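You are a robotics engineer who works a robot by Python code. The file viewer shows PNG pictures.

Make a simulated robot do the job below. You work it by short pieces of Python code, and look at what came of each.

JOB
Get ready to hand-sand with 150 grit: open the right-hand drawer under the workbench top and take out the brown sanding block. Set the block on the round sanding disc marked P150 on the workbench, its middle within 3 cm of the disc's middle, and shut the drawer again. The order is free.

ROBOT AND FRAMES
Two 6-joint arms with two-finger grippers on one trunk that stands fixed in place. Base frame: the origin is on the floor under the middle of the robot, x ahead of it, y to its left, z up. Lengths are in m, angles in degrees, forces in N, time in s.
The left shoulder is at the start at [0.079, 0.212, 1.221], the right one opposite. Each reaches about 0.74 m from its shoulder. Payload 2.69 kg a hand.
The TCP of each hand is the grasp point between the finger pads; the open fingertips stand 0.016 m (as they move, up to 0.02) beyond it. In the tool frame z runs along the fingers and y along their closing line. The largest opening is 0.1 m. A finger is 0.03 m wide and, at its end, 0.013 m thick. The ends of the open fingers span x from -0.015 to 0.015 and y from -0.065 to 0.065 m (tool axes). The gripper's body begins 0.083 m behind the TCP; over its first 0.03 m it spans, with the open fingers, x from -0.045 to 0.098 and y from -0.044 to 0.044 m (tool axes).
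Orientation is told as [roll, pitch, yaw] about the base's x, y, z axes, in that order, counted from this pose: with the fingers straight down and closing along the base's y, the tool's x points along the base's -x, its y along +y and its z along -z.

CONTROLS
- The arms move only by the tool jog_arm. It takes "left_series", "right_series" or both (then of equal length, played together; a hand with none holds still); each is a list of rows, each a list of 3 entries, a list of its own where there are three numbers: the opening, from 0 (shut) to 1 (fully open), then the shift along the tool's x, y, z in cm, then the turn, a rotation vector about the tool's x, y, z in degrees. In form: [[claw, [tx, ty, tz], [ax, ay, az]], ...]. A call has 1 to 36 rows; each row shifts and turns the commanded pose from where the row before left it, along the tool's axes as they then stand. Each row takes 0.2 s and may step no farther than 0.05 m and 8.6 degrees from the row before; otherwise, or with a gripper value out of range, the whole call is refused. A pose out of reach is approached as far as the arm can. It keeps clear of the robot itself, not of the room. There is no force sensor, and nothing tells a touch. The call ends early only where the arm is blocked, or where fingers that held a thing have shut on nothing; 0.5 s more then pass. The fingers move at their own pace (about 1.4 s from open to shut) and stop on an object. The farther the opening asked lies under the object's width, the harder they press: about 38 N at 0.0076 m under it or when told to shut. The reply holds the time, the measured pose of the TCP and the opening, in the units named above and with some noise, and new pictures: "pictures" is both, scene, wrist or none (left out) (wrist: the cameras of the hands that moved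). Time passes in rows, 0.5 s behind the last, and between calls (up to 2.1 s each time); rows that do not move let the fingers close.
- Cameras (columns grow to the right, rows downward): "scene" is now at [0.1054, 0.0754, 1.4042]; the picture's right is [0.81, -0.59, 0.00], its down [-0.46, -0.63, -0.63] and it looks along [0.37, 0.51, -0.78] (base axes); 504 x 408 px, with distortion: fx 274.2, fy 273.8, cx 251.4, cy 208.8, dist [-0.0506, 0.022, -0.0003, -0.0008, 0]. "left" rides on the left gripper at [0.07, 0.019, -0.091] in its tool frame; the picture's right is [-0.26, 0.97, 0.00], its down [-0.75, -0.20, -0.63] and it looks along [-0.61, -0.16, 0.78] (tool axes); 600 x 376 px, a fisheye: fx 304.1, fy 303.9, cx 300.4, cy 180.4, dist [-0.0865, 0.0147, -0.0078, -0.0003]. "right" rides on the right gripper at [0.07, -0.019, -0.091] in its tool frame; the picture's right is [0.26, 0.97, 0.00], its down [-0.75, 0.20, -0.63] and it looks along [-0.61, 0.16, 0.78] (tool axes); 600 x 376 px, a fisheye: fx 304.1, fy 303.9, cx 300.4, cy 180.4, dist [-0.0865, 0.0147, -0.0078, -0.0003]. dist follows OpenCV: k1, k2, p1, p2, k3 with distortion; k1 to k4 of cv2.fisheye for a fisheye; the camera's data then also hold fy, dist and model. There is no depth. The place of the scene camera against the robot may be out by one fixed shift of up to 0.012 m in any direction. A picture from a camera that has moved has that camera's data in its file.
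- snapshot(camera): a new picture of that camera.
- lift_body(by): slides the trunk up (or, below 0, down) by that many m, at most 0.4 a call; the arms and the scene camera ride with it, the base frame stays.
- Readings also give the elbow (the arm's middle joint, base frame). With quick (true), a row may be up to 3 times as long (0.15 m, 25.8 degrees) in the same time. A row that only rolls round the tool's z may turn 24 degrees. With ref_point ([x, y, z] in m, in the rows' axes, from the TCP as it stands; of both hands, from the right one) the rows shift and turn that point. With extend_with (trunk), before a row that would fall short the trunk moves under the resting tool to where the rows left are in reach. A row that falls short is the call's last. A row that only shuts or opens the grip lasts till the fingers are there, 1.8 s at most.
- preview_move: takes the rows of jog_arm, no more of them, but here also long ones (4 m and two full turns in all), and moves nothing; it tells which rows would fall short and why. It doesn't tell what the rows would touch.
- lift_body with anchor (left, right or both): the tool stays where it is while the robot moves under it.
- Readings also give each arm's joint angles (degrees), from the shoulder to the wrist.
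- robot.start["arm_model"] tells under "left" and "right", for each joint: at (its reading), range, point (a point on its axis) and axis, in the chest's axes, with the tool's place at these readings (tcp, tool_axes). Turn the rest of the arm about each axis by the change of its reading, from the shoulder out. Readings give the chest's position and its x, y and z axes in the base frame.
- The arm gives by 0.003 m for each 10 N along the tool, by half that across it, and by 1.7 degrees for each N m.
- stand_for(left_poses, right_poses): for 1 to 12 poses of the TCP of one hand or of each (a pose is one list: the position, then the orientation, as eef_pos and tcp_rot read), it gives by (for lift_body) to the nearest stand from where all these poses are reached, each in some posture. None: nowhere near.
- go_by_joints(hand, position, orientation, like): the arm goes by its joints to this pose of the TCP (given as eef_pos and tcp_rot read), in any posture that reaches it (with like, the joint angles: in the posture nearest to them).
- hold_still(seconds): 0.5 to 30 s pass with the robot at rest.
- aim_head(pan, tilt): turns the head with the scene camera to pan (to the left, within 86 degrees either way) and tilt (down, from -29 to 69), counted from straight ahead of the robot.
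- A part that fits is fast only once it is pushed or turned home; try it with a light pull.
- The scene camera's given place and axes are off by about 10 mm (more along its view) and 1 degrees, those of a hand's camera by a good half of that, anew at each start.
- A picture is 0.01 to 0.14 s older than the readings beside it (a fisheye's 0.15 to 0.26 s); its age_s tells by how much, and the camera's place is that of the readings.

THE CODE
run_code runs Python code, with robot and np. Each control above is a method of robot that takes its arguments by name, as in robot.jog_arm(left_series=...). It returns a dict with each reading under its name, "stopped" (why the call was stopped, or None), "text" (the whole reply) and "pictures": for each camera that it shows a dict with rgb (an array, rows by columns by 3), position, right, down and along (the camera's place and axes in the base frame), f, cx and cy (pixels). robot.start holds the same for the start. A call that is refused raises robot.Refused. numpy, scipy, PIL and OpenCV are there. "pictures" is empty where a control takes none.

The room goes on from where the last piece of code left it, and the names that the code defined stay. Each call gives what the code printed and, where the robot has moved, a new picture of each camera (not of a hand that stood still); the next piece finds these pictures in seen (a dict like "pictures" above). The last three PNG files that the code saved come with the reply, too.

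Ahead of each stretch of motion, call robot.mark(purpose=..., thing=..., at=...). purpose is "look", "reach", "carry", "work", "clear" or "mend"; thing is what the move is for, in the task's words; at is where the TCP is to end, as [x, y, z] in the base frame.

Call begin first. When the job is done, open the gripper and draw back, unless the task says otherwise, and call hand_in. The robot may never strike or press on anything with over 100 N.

Request:
begin()

```text
The code runs in /workdir/runs/start0.
t: 0.0
left_eef_pos: [0.3692, 0.3907, 1.0956]
left_tcp_rot: [-0.1, -0.2, 0.1]
left_finger_gap: 0.1
left_joint angles: [26.8, 79.9, 0.0, 124.6, 98.8, -115.2, 47.0]
left_elbow: [0.1614, 0.4873, 1.1946]
right_eef_pos: [0.5331, 0.0415, 1.1422]
right_tcp_rot: [0.1, 0.1, 0.0]
right_finger_gap: 0.0997
right_joint angles: [96.8, -0.6, 0.0, 25.4, -159.5, 115.2, -152.4]
right_elbow: [0.3573, -0.104, 1.2709]
trunk travel left (down, up): [-0.777, 0.163]
chest position: [-0.0002, 0.0008, 1.2196]
chest axes: [[1.0, 0.0, -0.0002], [0.0, 1.0, -0.0002], [0.0002, 0.0002, 1.0]]
head pan, tilt: [53.7, 51.0]
at 0 s; pictures: scene, right, left
```

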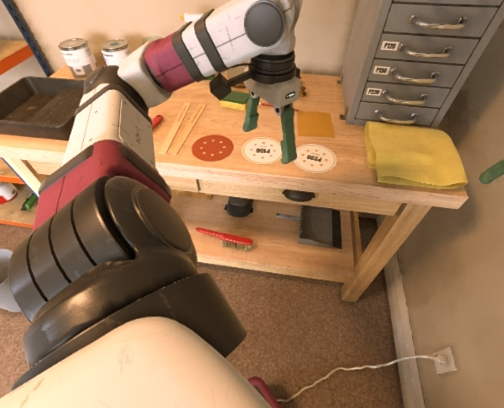

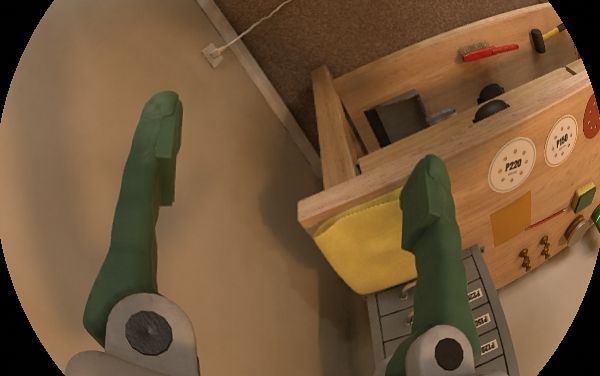

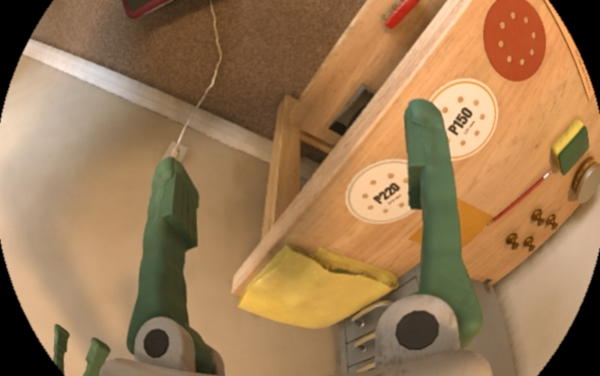

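```python
import json, cv2
from PIL import Image
s=robot.start
for k,v in s.items():
    if k!='pictures': print(k, v)
for c,p in s['pictures'].items():
    print(c,{k:(v if k!='rgb' else v.shape) for k,v in p.items()})
    Image.fromarray(p['rgb']).resize((p['rgb'].shape[1]*3,p['rgb'].shape[0]*3),Image.LANCZOS).save(f'{c}0.png')
```

```text
stopped None
text t: 0.0
left_eef_pos: [0.3692, 0.3907, 1.0956]
left_tcp_rot: [-0.1, -0.2, 0.1]
left_finger_gap: 0.1
left_joint angles: [26.8, 79.9, 0.0, 124.6, 98.8, -115.2, 47.0]
left_elbow: [0.1614, 0.4873, 1.1946]
right_eef_pos: [0.5331, 0.0415, 1.1422]
right_tcp_rot: [0.1, 0.1, 0.0]
right_finger_gap: 0.0997
right_joint angles: [96.8, -0.6, 0.0, 25.4, -159.5, 115.2, -152.4]
right_elbow: [0.3573, -0.104, 1.2709]
trunk travel left (down, up): [-0.777, 0.163]
chest position: [-0.0002, 0.0008, 1.2196]
chest axes: [[1.0, 0.0, -0.0002], [0.0, 1.0, -0.0002], [0.0002, 0.0002, 1.0]]
head pan, tilt: [53.7, 51.0]
t 0.0
left_eef_pos [0.3692, 0.3907, 1.0956]
left_tcp_rot [-0.1, -0.2, 0.1]
left_finger_gap 0.1
left_joint angles [26.8, 79.9, 0.0, 124.6, 98.8, -115.2, 47.0]
left_elbow [0.1614, 0.4873, 1.1946]
right_eef_pos [0.5331, 0.0415, 1.1422]
right_tcp_rot [0.1, 0.1, 0.0]
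right_finger_gap 0.0997
right_joint angles [96.8, -0.6, 0.0, 25.4, -159.5, 115.2, -152.4]
right_elbow [0.3573, -0.104, 1.2709]
trunk travel left (down, up) [-0.777, 0.163]
chest position [-0.0002, 0.0008, 1.2196]
chest axes [[1.0, 0.0, -0.0002], [0.0, 1.0, -0.0002], [0.0002, 0.0002, 1.0]]
head pan, tilt [53.7, 51.0]
arm_model {'left': {'at': [26.79, 79.91, 0.0, 124.6, 98.84, -115.17, 46.98], 'range': [[-66.0, 170.0], [-23.0, 147.0], [0.0, 0.0], [2.0, 144.0], [-164.0, 164.0], [-115.0, 115.0], [-172.0, 172.0]], 'point': [[0.0698, 0.1478, 0.0001], [0.0783, 0.2114, 0.0021], [0.0962, 0.2951, -0.009], [0.1624, 0.4867, -0.0229], [0.2275, 0.4569, 0.0131], [0.3679, 0.39, 0.0815], [0.3679, 0.39, 0.0265]], 'axis': [[0.0001, -0.9553, -0.2957], [0.8926, -0.1333, 0.4308], [0.0, 0.0, 0.0], [0.4008, -0.2033, -0.8933], [-0.6173, 0.6606, -0.4273], [-0.7305, -0.6829, -0.0004], [-0.0018, 0.0014, 1.0]], 'slides': [False, False, False, False, False, False, False], 'tcp': [0.3682, 0.3897, -0.1235], 'tool_axes': [[-1.0, -0.0009, -0.0018], [-0.0009, 1.0, -0.0014], [0.0018, -0.0014, -1.0]]}, 'right': {'at': [96.84, -0.57, 0.0, 25.42, -159.49, 115.16, -152.38], 'range': [[-66.0, 170.0], [-23.0, 147.0], [0.0, 0.0], [2.0, 144.0], [-164.0, 164.0], [-115.0, 115.0], [-172.0, 172.0]], 'point': [[0.0698, -0.1483, 0.0], [0.0886, -0.2062, 0.0203], [0.1702, -0.1782, 0.0219], [0.3573, -0.1047, 0.0517], [0.432, -0.0766, 0.0603], [0.5341, 0.0409, 0.1282], [0.534, 0.041, 0.0732]], 'axis': [[-0.0001, -0.9554, 0.2953], [0.1192, -0.2932, -0.9486], [0.0, 0.0, 0.0], [0.3028, -0.8992, 0.316], [0.8029, 0.4193, 0.4238], [-0.4635, 0.8861, 0.0015], [-0.0021, 0.0006, -1.0]], 'slides': [False, False, False, False, False, False, False], 'tcp': [0.5336, 0.0411, -0.0768], 'tool_axes': [[-1.0, 0.0, 0.0021], [0.0, 1.0, 0.0006],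 [-0.0021, 0.0006, -1.0]]}}
scene {'position': array([0.1054, 0.0754, 1.4042]), 'right': array([ 0.8059, -0.592 ,  0.    ]), 'down': array([-0.4599, -0.626 , -0.6298]), 'along': array([ 0.3728,  0.5076, -0.7768]), 'f': 274.2, 'cx': 251.4, 'cy': 208.8, 'fy': 273.8, 'dist': array([-0.0506,  0.022 , -0.0003, -0.0008,  0.    ]), 'model': 'radial', 'age_s': 0.106, 'rgb': (408, 504, 3)}
right {'position': array([0.4632, 0.0229, 1.2335]), 'right': array([-2.565e-01,  9.666e-01,  6.000e-04]), 'down': array([0.752 , 0.1991, 0.6283]), 'along': array([ 0.6072,  0.1616, -0.778 ]), 'f': 304.1, 'cx': 300.4, 'cy': 180.4, 'fy': 303.9, 'dist': array([-0.0865,  0.0147, -0.0078, -0.0003]), 'model': 'fisheye', 'age_s': 0.188, 'rgb': (376, 600, 3)}
left {'position': array([0.2994, 0.4069, 1.1871]), 'right': array([ 0.2566,  0.9665, -0.0022]), 'down': array([ 0.7501, -0.1978,  0.6309]), 'along': array([ 0.6095, -0.1635, -0.7758]), 'f': 304.1, 'cx': 300.4, 'cy': 180.4, 'fy': 303.9, 'dist': array([-0.0865,  0.0147, -0.0078, -0.0003]), 'model': 'fisheye', 'age_s': 0.219, 'rgb': (376, 600, 3)}
at 0 s; pictures: scene0.png, right0.png, left0.png
```

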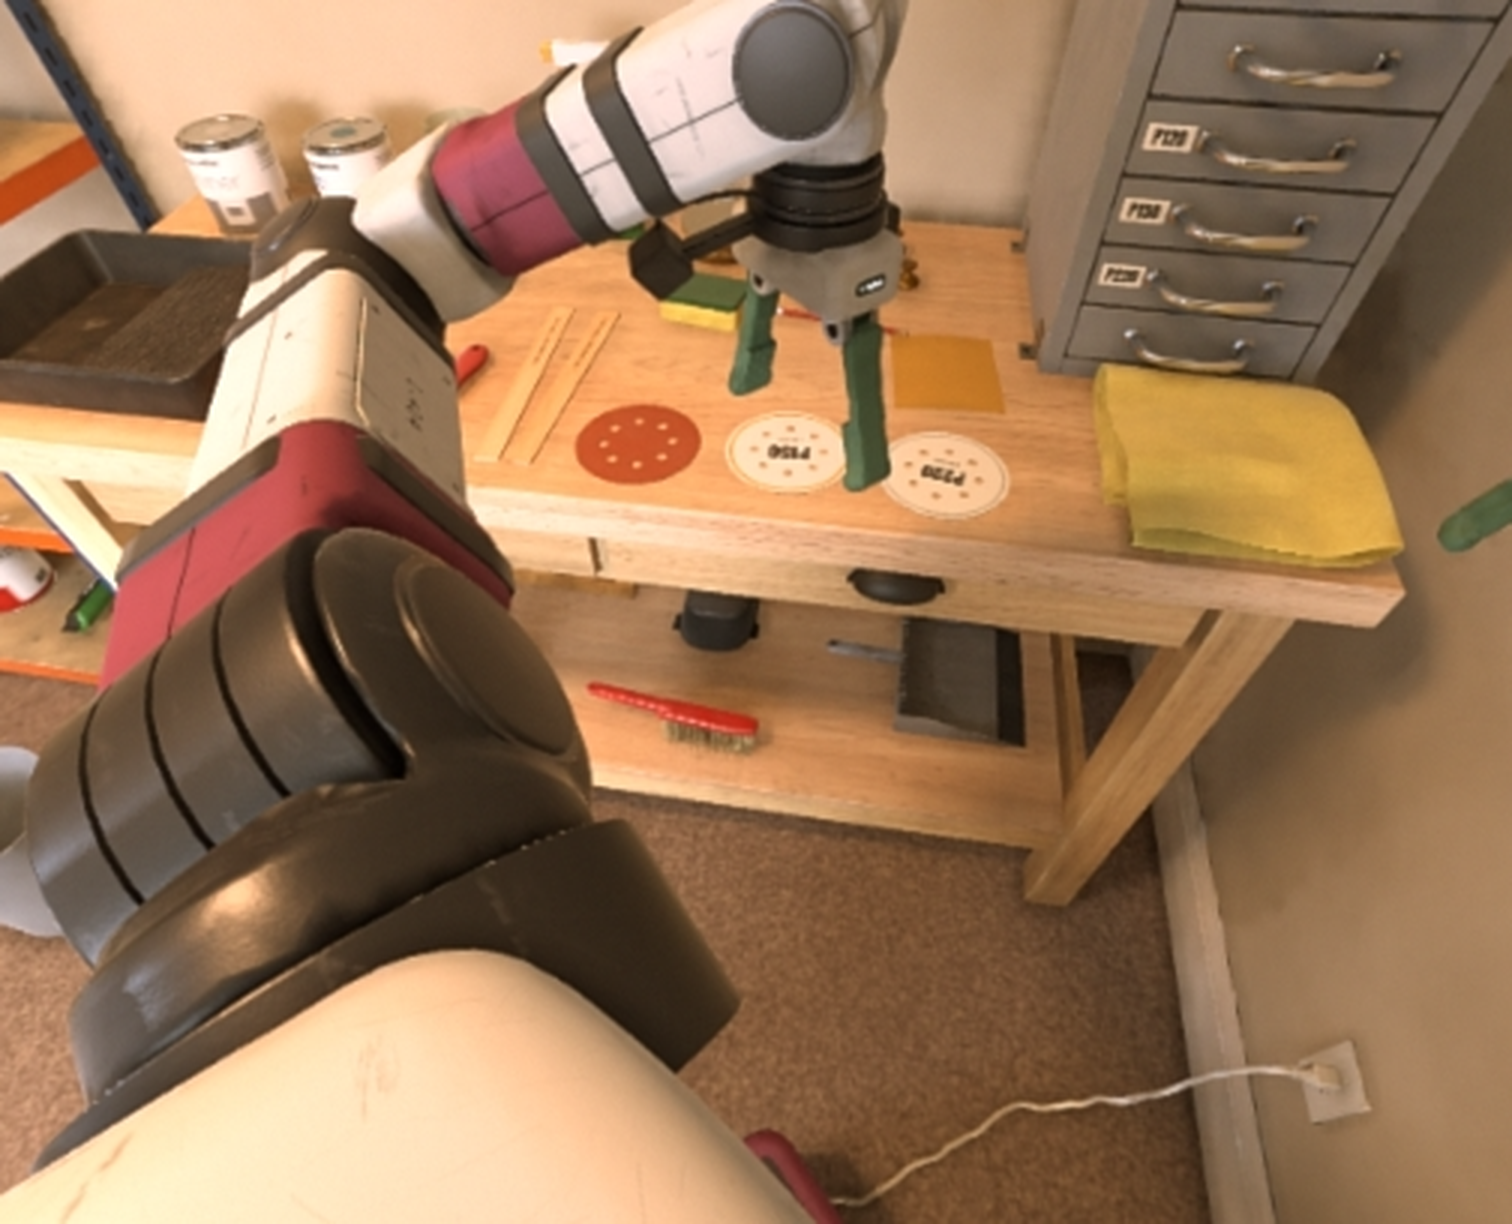

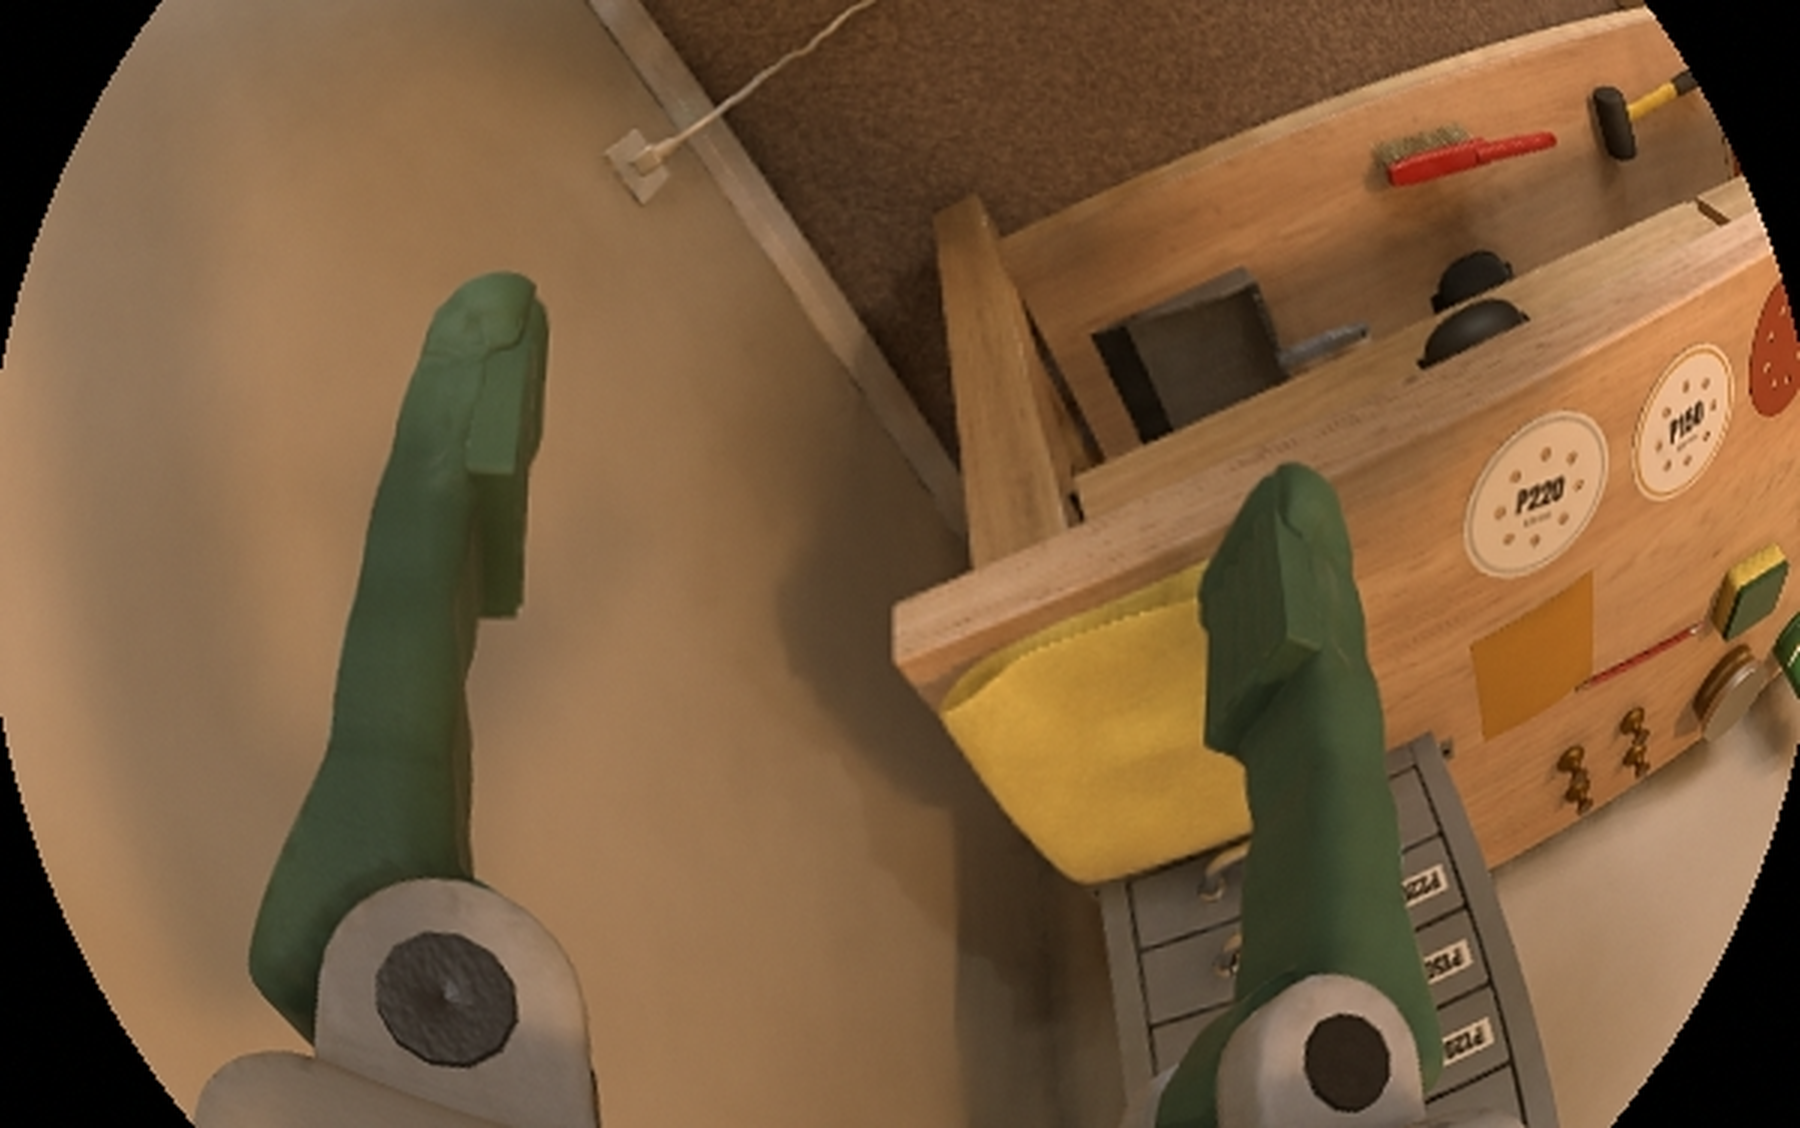

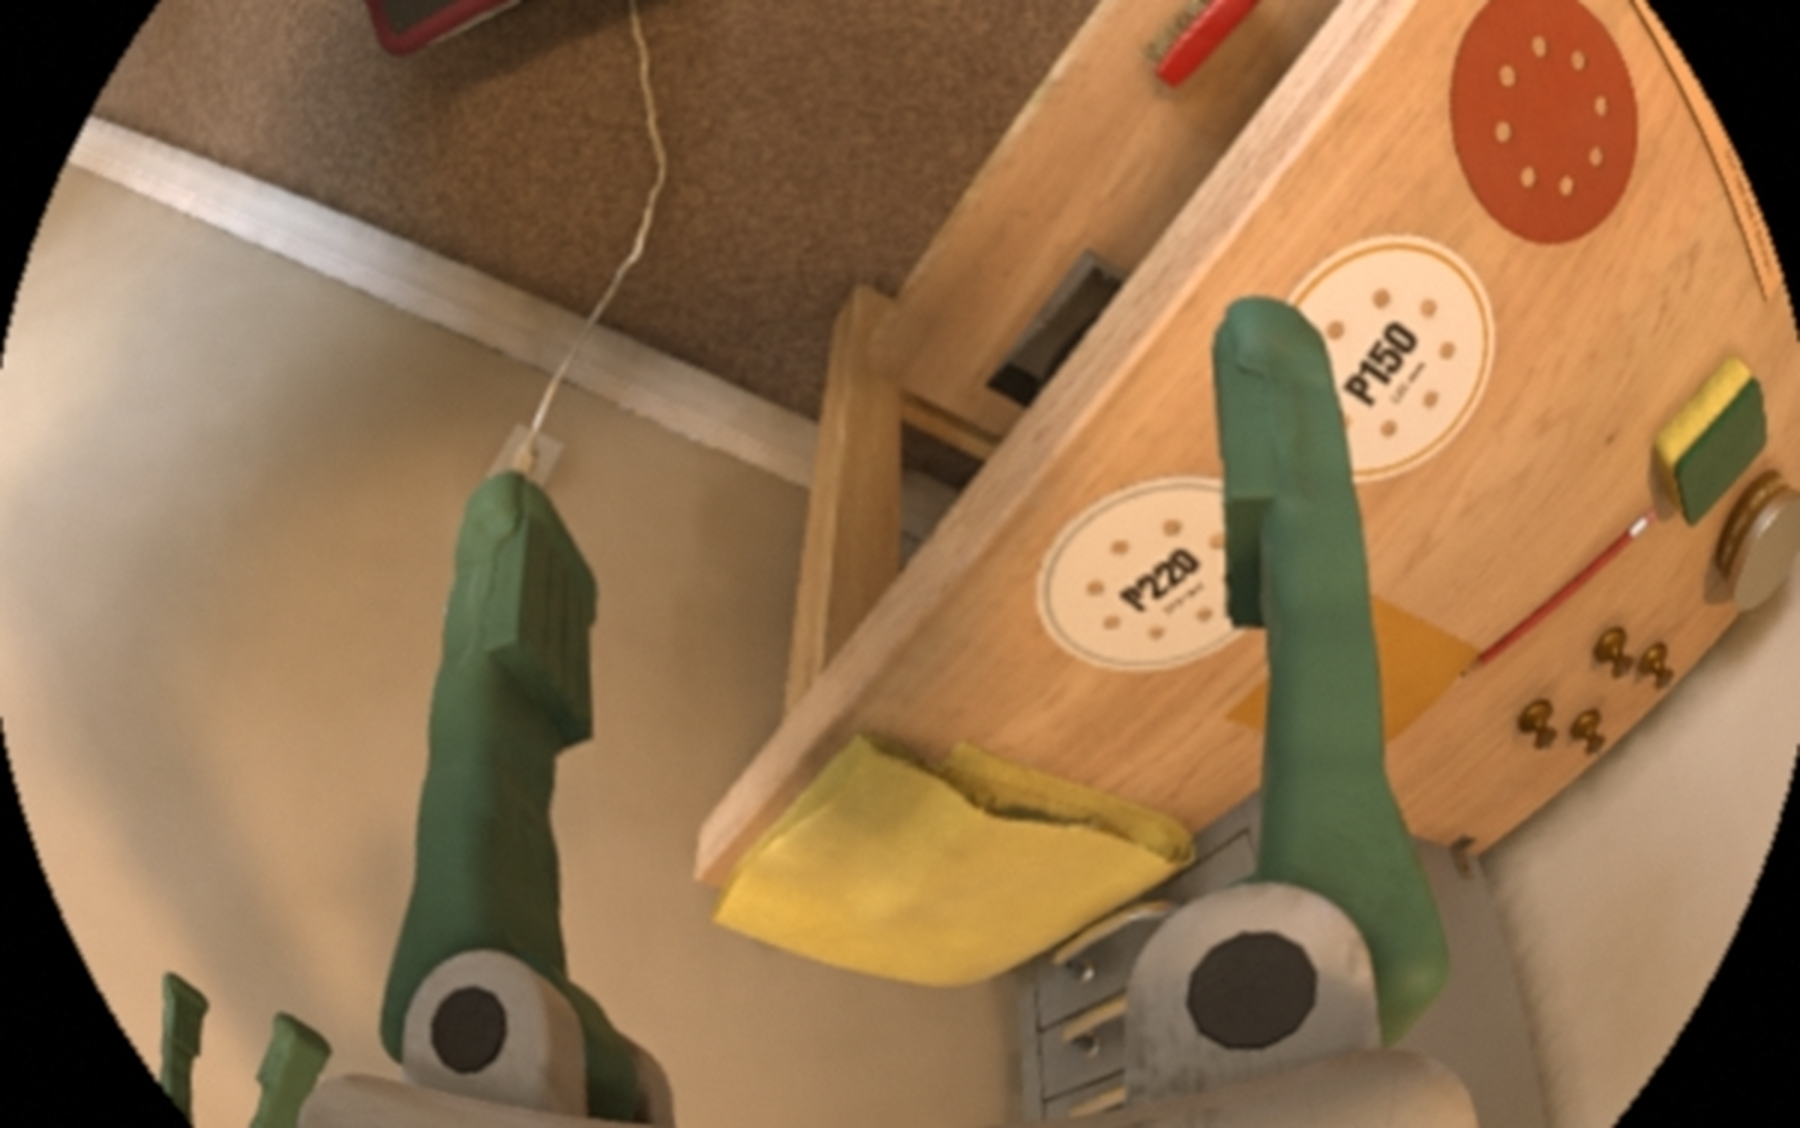

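```python
from scipy.spatial.transform import Rotation as Rot
from scipy.optimize import least_squares
np.set_printoptions(precision=4,suppress=True)
def Kof(p): return np.array([[p['f'],0,p['cx']],[0,p['fy'],p['cy']],[0,0,1.]])
def Rof(p): return np.stack([p['right'],p['down'],p['along']],1)
def ray(p,uv):
    pt=np.array(uv,float).reshape(1,1,2)
    if p['model']=='fisheye': n=cv2.fisheye.undistortPoints(pt,Kof(p),np.array(p['dist'],float))[0,0]
    else: n=cv2.undistortPoints(pt,Kof(p),np.array(p['dist'],float))[0,0]
    d=Rof(p)@np.array([n[0],n[1],1.]); return np.array(p['position']),d/np.linalg.norm(d)
def proj(p,X):
    X=np.atleast_2d(np.array(X,float)); c=(X-p['position'])@Rof(p)
    if p['model']=='fisheye': uv,_=cv2.fisheye.projectPoints(c.reshape(-1,1,3),np.zeros(3),np.zeros(3),Kof(p),np.array(p['dist'],float))
    else: uv,_=cv2.projectPoints(c.reshape(-1,1,3),np.zeros(3),np.zeros(3),Kof(p),np.array(p['dist'],float))
    return uv.reshape(-1,2)
def tri(obs):
    A=np.zeros((3,3));b=np.zeros(3);rs=[ray(p,uv) for p,uv in obs]
    for o,d in rs:
        M=np.eye(3)-np.outer(d,d);A+=M;b+=M@o
    X=np.linalg.solve(A,b)
    return X,[round(float(np.linalg.norm(np.cross(X-o,d))),4) for o,d in rs]
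def onz(p,uv,z):
    o,d=ray(p,uv); return o+d*(z-o[2])/d[2]
def onplane(p,uv,P,n):
    o,d=ray(p,uv); return o+d*np.dot(np.array(P)-o,n)/np.dot(d,n)
def crop(p,x0,y0,x1,y1,k,name,grid=10):
    im=Image.fromarray(p['rgb'][y0:y1,x0:x1]).resize(((x1-x0)*k,(y1-y0)*k),Image.BICUBIC)
    a=np.array(im).copy()
    if grid:
        for x in range((x0//grid+1)*grid,x1,grid):
            X=int((x-x0+0.5)*k); cv2.line(a,(X,0),(X,8),(0,255,255),1); cv2.putText(a,str(x),(X-12,20),0,0.38,(0,255,255),1)
            for y in range((y0//grid+1)*grid,y1,grid):
                cv2.circle(a,(X,int((y-y0+0.5)*k)),1,(0,255,255),-1)
        for y in range((y0//grid+1)*grid,y1,grid):
            Y=int((y-y0+0.5)*k); cv2.line(a,(0,Y),(8,Y),(0,255,255),1); cv2.putText(a,str(y),(10,Y+4),0,0.38,(0,255,255),1)
    Image.fromarray(a).save(name)
S0,L0,R0=[s['pictures'][c] for c in('scene','left','right')]
u=lambda x,y:((x+.5)/3-.5,(y+.5)/3-.5)
print('P150',tri([(S0,u(787,451)),(L0,u(1385,360)),(R0,u(1685,424))]))
print('P220',tri([(S0,u(944,474)),(L0,u(1162,578)),(R0,u(1538,496))]))
print('corner top',tri([(S0,u(1403,590)),(L0,u(697,878)),(R0,u(894,660))]))
print('corner bot',tri([(S0,u(1377,626)),(L0,u(700,830)),(R0,u(893,606))]))
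print('handle',tri([(S0,u(897,590)),(R0,u(1473,322))]))
print('drawer bottom right',tri([(S0,u(1187,646)),(R0,u(1075,476))]))
print('drawer bottom left',tri([(S0,u(600,574)),(R0,u(1697,200))]))
crop(S0,260,170,340,215,14,'a.png')
crop(R0,450,75,530,135,14,'b.png')
```

```text
P150 (array([0.5045, 0.5689, 0.8841]), [0.0079, 0.0093, 0.0028])
P220 (array([0.6024, 0.455 , 0.8839]), [0.009, 0.0102, 0.0014])
corner top (array([0.826 , 0.1145, 0.8756]), [0.011, 0.0116, 0.0006])
corner bot (array([0.8234, 0.1119, 0.833 ]), [0.0102, 0.0112, 0.0016])
handle (array([0.5505, 0.4362, 0.774 ]), [0.0046, 0.0046])
drawer bottom right (array([0.7611, 0.2216, 0.7467]), [0.002, 0.002])
drawer bottom left (array([0.3364, 0.6858, 0.7194]), [0.0033, 0.0033])
at 0 s; pictures: a.png, b.png
```

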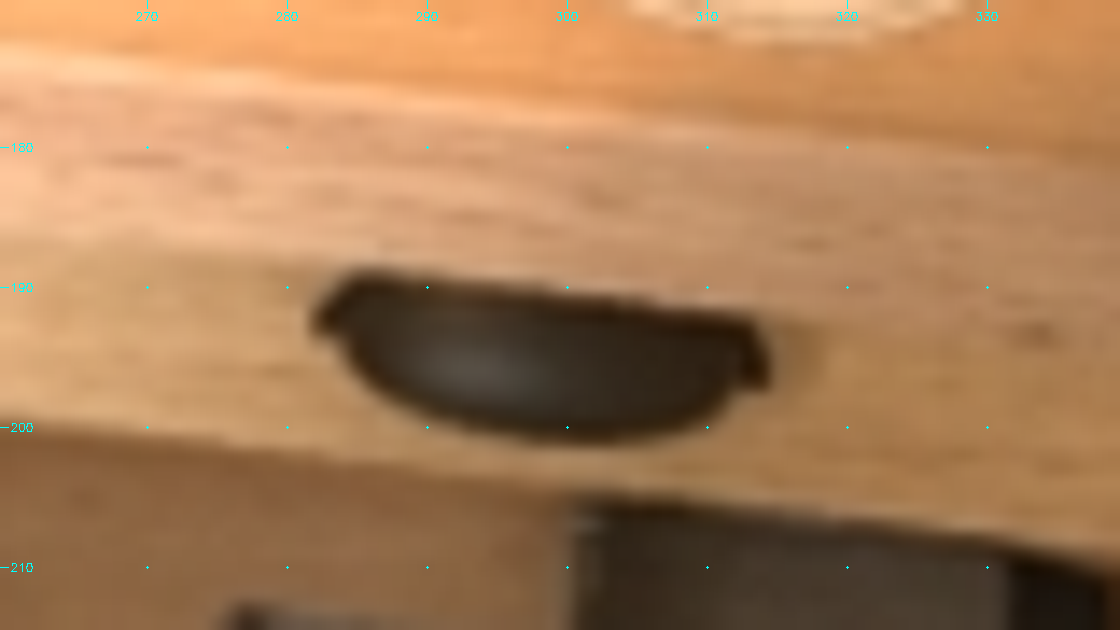

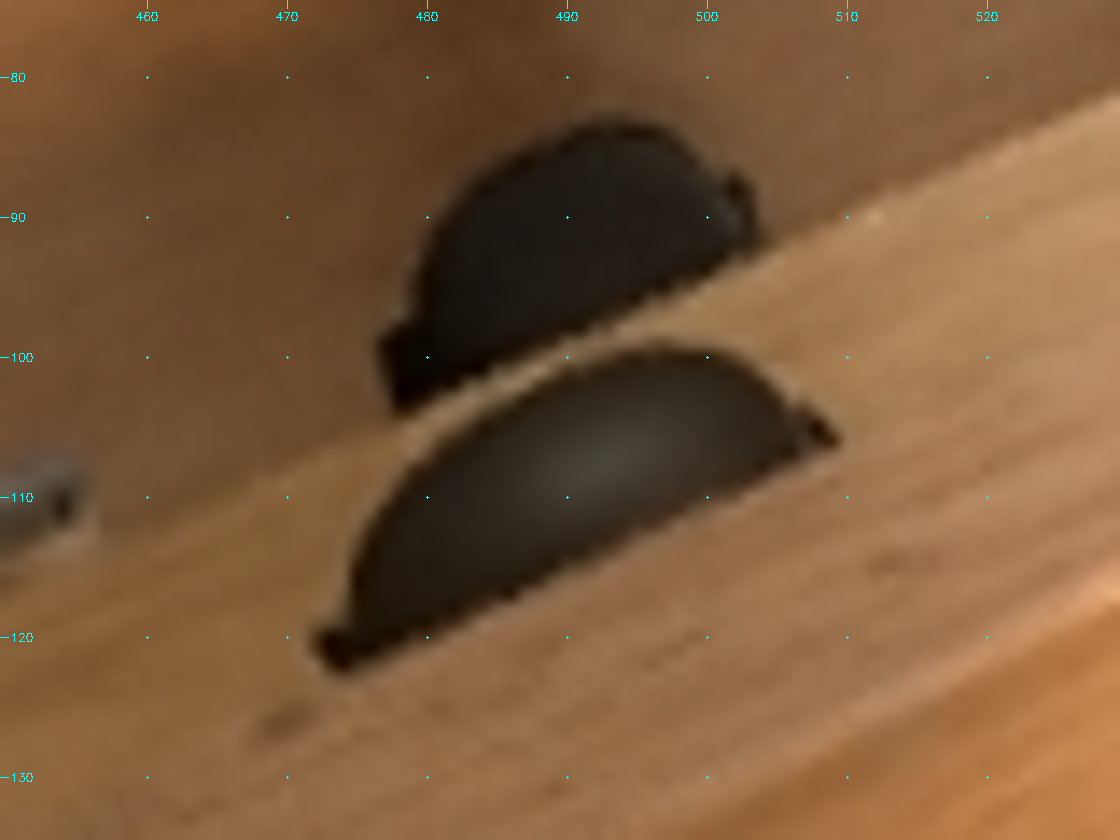

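```python
def snap(c,n=4):
    ps=[robot.snapshot(camera=c)['pictures'][c] for _ in range(n)]
    p=dict(ps[-1]); p['rgb']=np.mean([q['rgb'].astype(float) for q in ps],0).round().astype(np.uint8)
    for k in('position','right','down','along'): p[k]=np.mean([q[k] for q in ps],0)
    return p
S1,L1,R1=snap('scene'),snap('left'),snap('right')
print(S1['position'],L1['position'],R1['position'])
crop(S1,180,85,350,185,8,'a.png')
crop(L1,330,0,600,260,5,'b.png')
crop(R1,470,85,600,285,7,'c.png')
```

```text
[0.1054 0.0754 1.4042] [0.2994 0.4069 1.1871] [0.4632 0.0229 1.2335]
at 0 s; pictures: a.png, b.png, c.png
```

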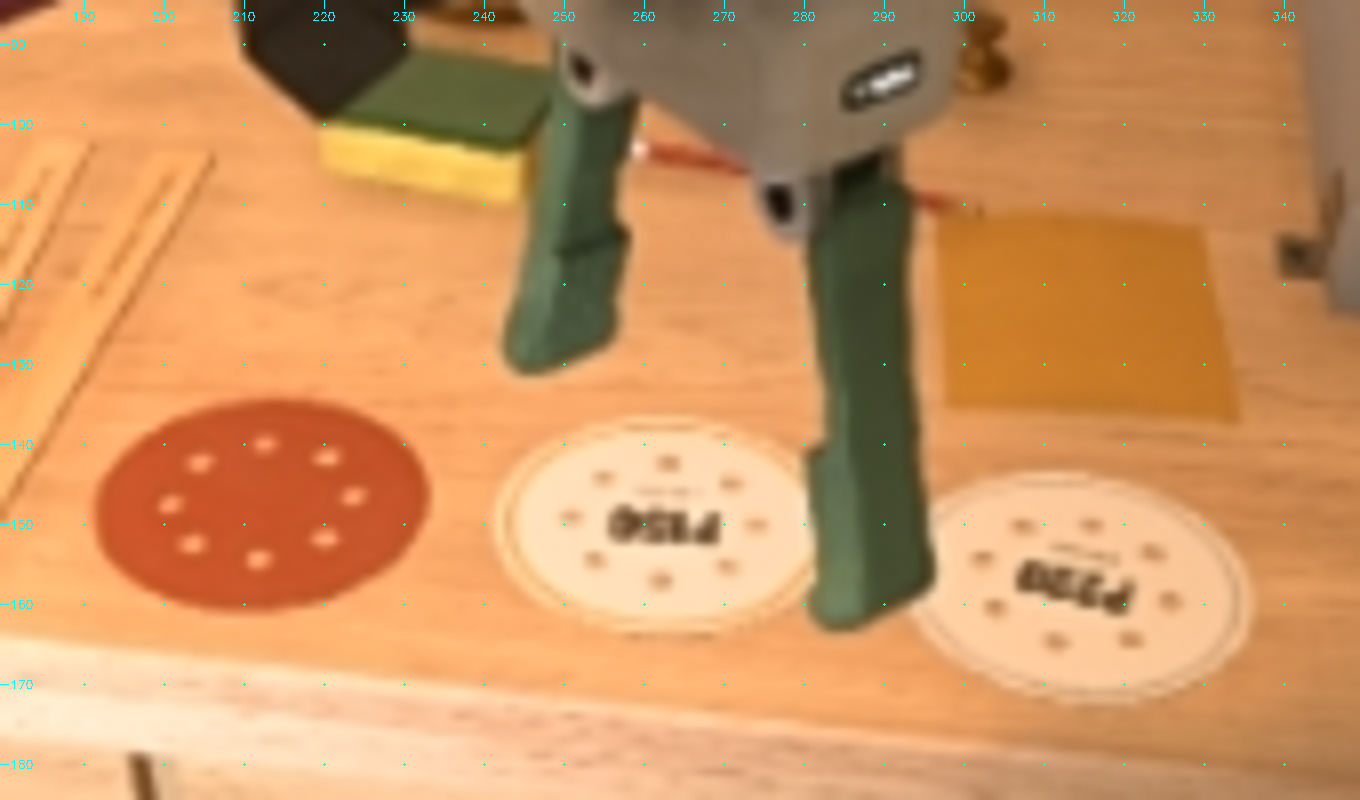

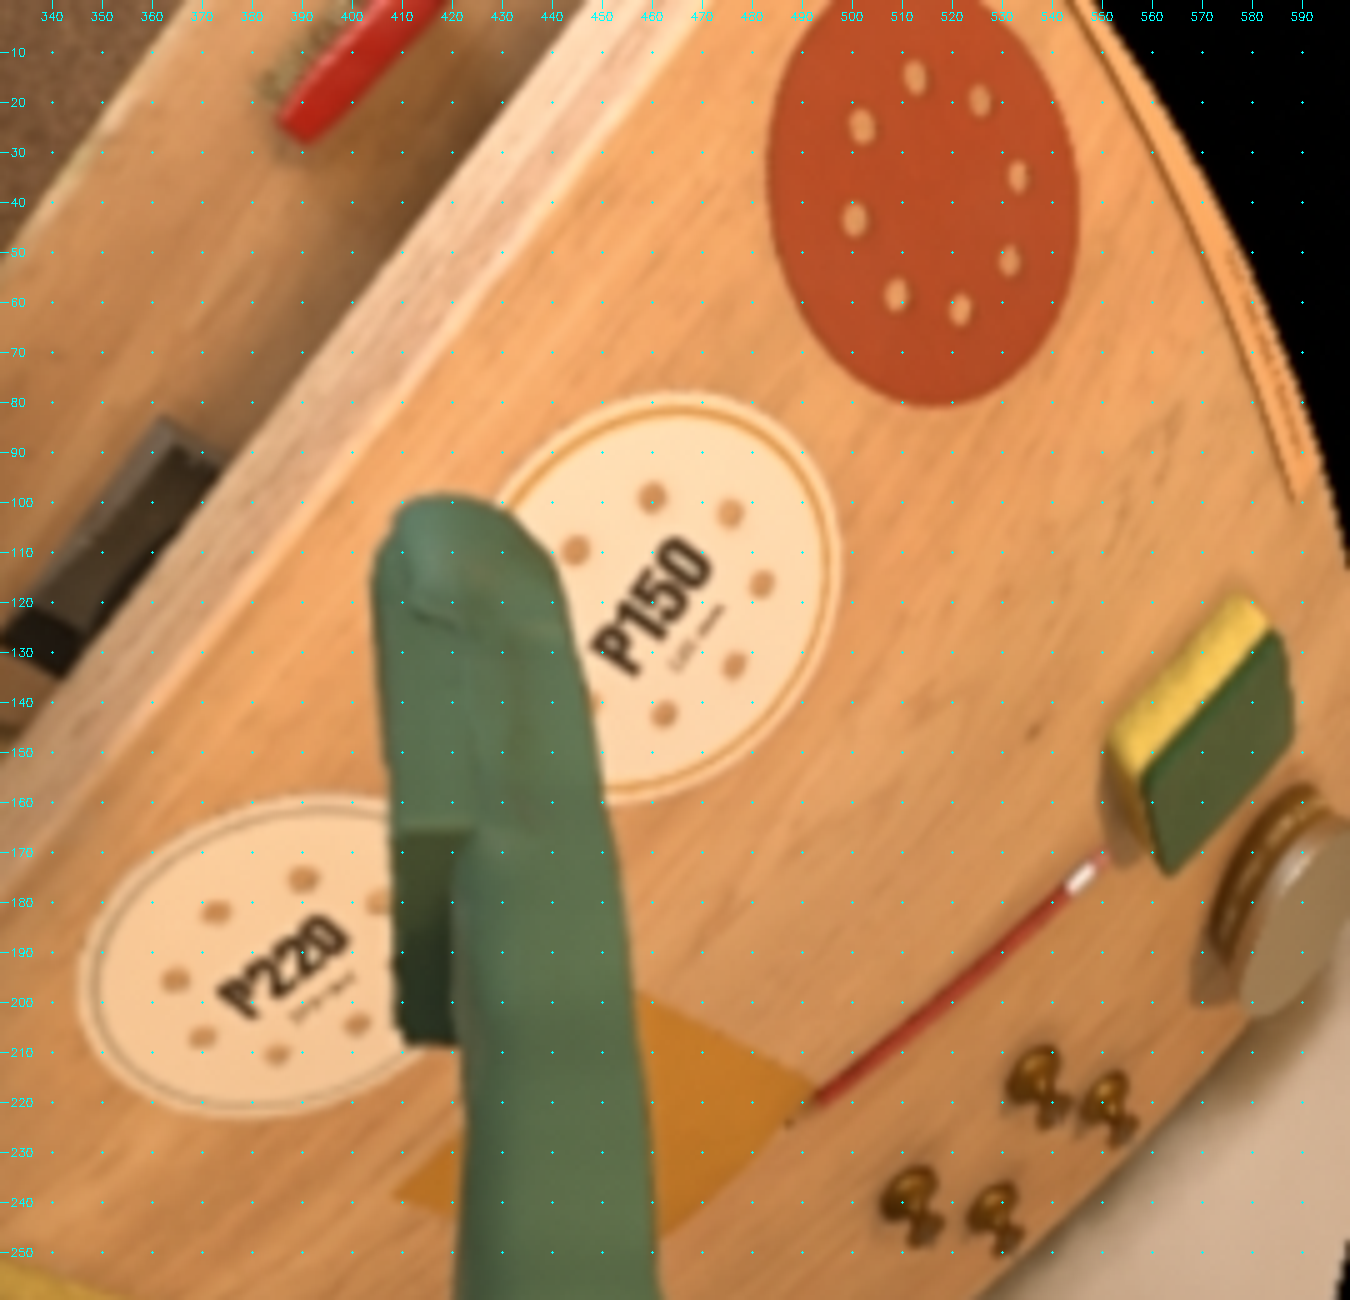

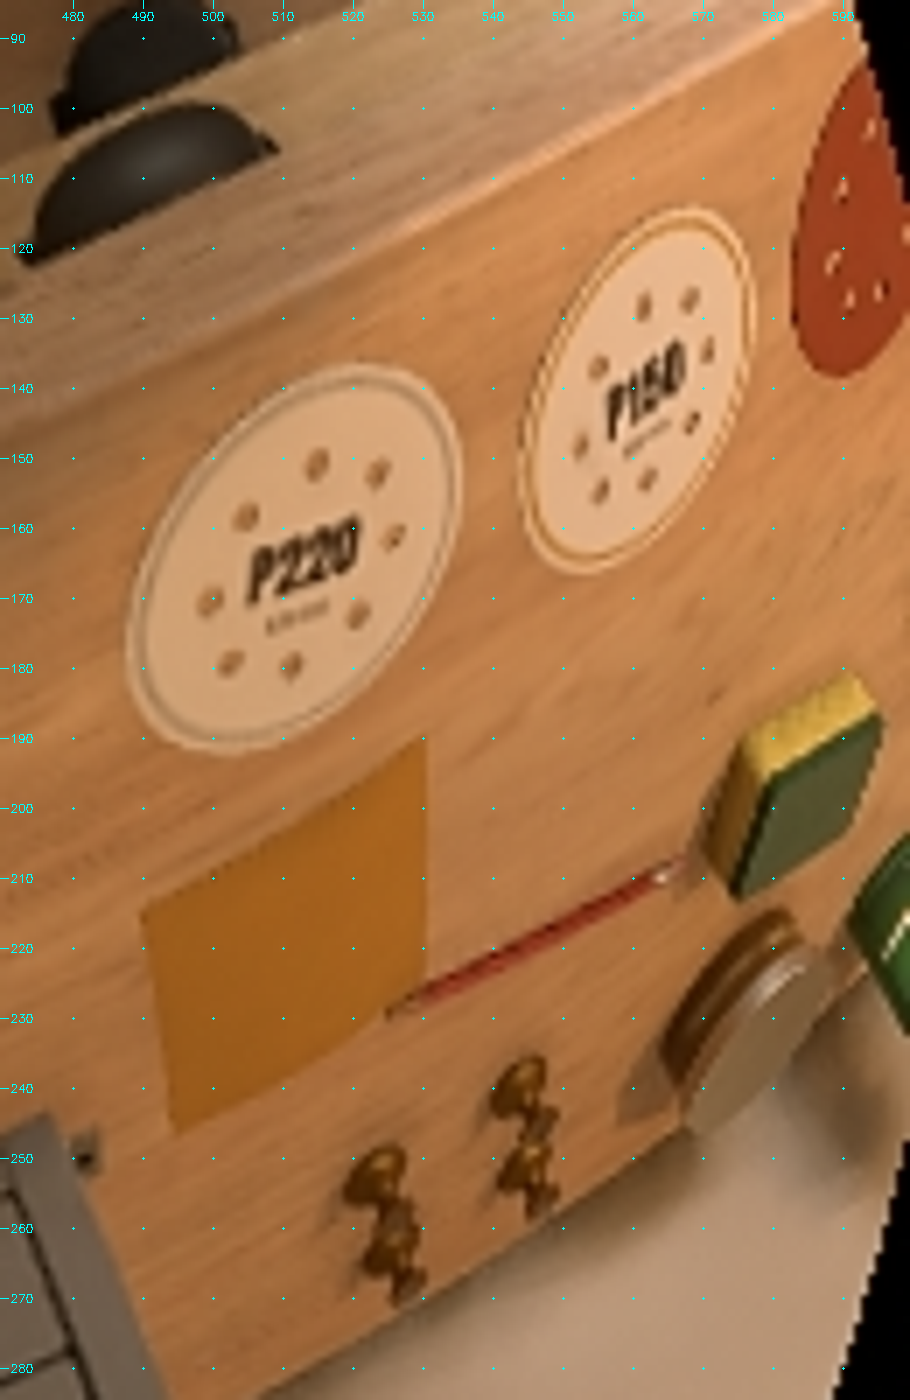

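```python
cs=lambda x,y:((x+.5)/8-.5+180,(y+.5)/8-.5+85)
cl=lambda x,y:((x+.5)/5-.5+330,(y+.5)/5-.5)
cr=lambda x,y:((x+.5)/7-.5+470,(y+.5)/7-.5+85)
names='E NE N NW W SW S SE'.split()
OBS=[] # (pointname, viewname, uv, sigma)
def add(pre,view,f,d,sig=0.4):
    for k,v in d.items(): OBS.append((pre+k,view,f(*v),sig))
add('a','L1',cl,dict(E=(731,513),NE=(653,497),N=(576,549),SE=(762,583),S=(734,664),SW=(664,713)))
add('a','R1',cr,dict(E=(708,349),W=(581,445),NE=(690,299),N=(644,306),NW=(599,367),SW=(601,490),S=(647,479),SE=(693,421)))
add('a','S1',cs,dict(E=(572,516),SE=(603,478),S=(669,462),SW=(731,483),W=(756,524),NW=(728,566),N=(661,580),NE=(596,559)))
add('b','L1',cl,dict(NE=(304,879),N=(216,912),NW=(175,980),W=(203,1037),SW=(277,1055),S=(357,1025)))
add('b','R1',cr,dict(E=(394,537),NE=(378,472),N=(317,464),NW=(246,517),W=(209,602),SW=(231,662),S=(292,666),SE=(358,615)))
add('b','S1',cs,dict(E=(982,558),SE=(1023,526),S=(1091,524),SW=(1153,552),W=(1170,600),NW=(1131,639),N=(1056,641),NE=(995,607)))
add('p','S1',cs,dict(nl=(946,405),nr=(1240,421),fr=(1200,228)),0.7)
add('p','R1',cr,dict(nl=(425,735),nr=(139,912),fr=(175,1135)),0.7)
add('p','L1',cl,dict(nr=(392,1195)),0.7)
add('x','S1',cs,dict(pen=(980,211)),0.7);add('x','L1',cl,dict(pen=(788,1124)),0.7);add('x','R1',cr,dict(pen=(388,1016)),0.7)
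crop(S1,330,160,504,400,6,'a.png')
crop(L1,140,70,340,320,5,'b.png')
crop(R1,190,20,400,240,6,'c.png')
```

```text
at 0 s; pictures: a.png, b.png, c.png
```

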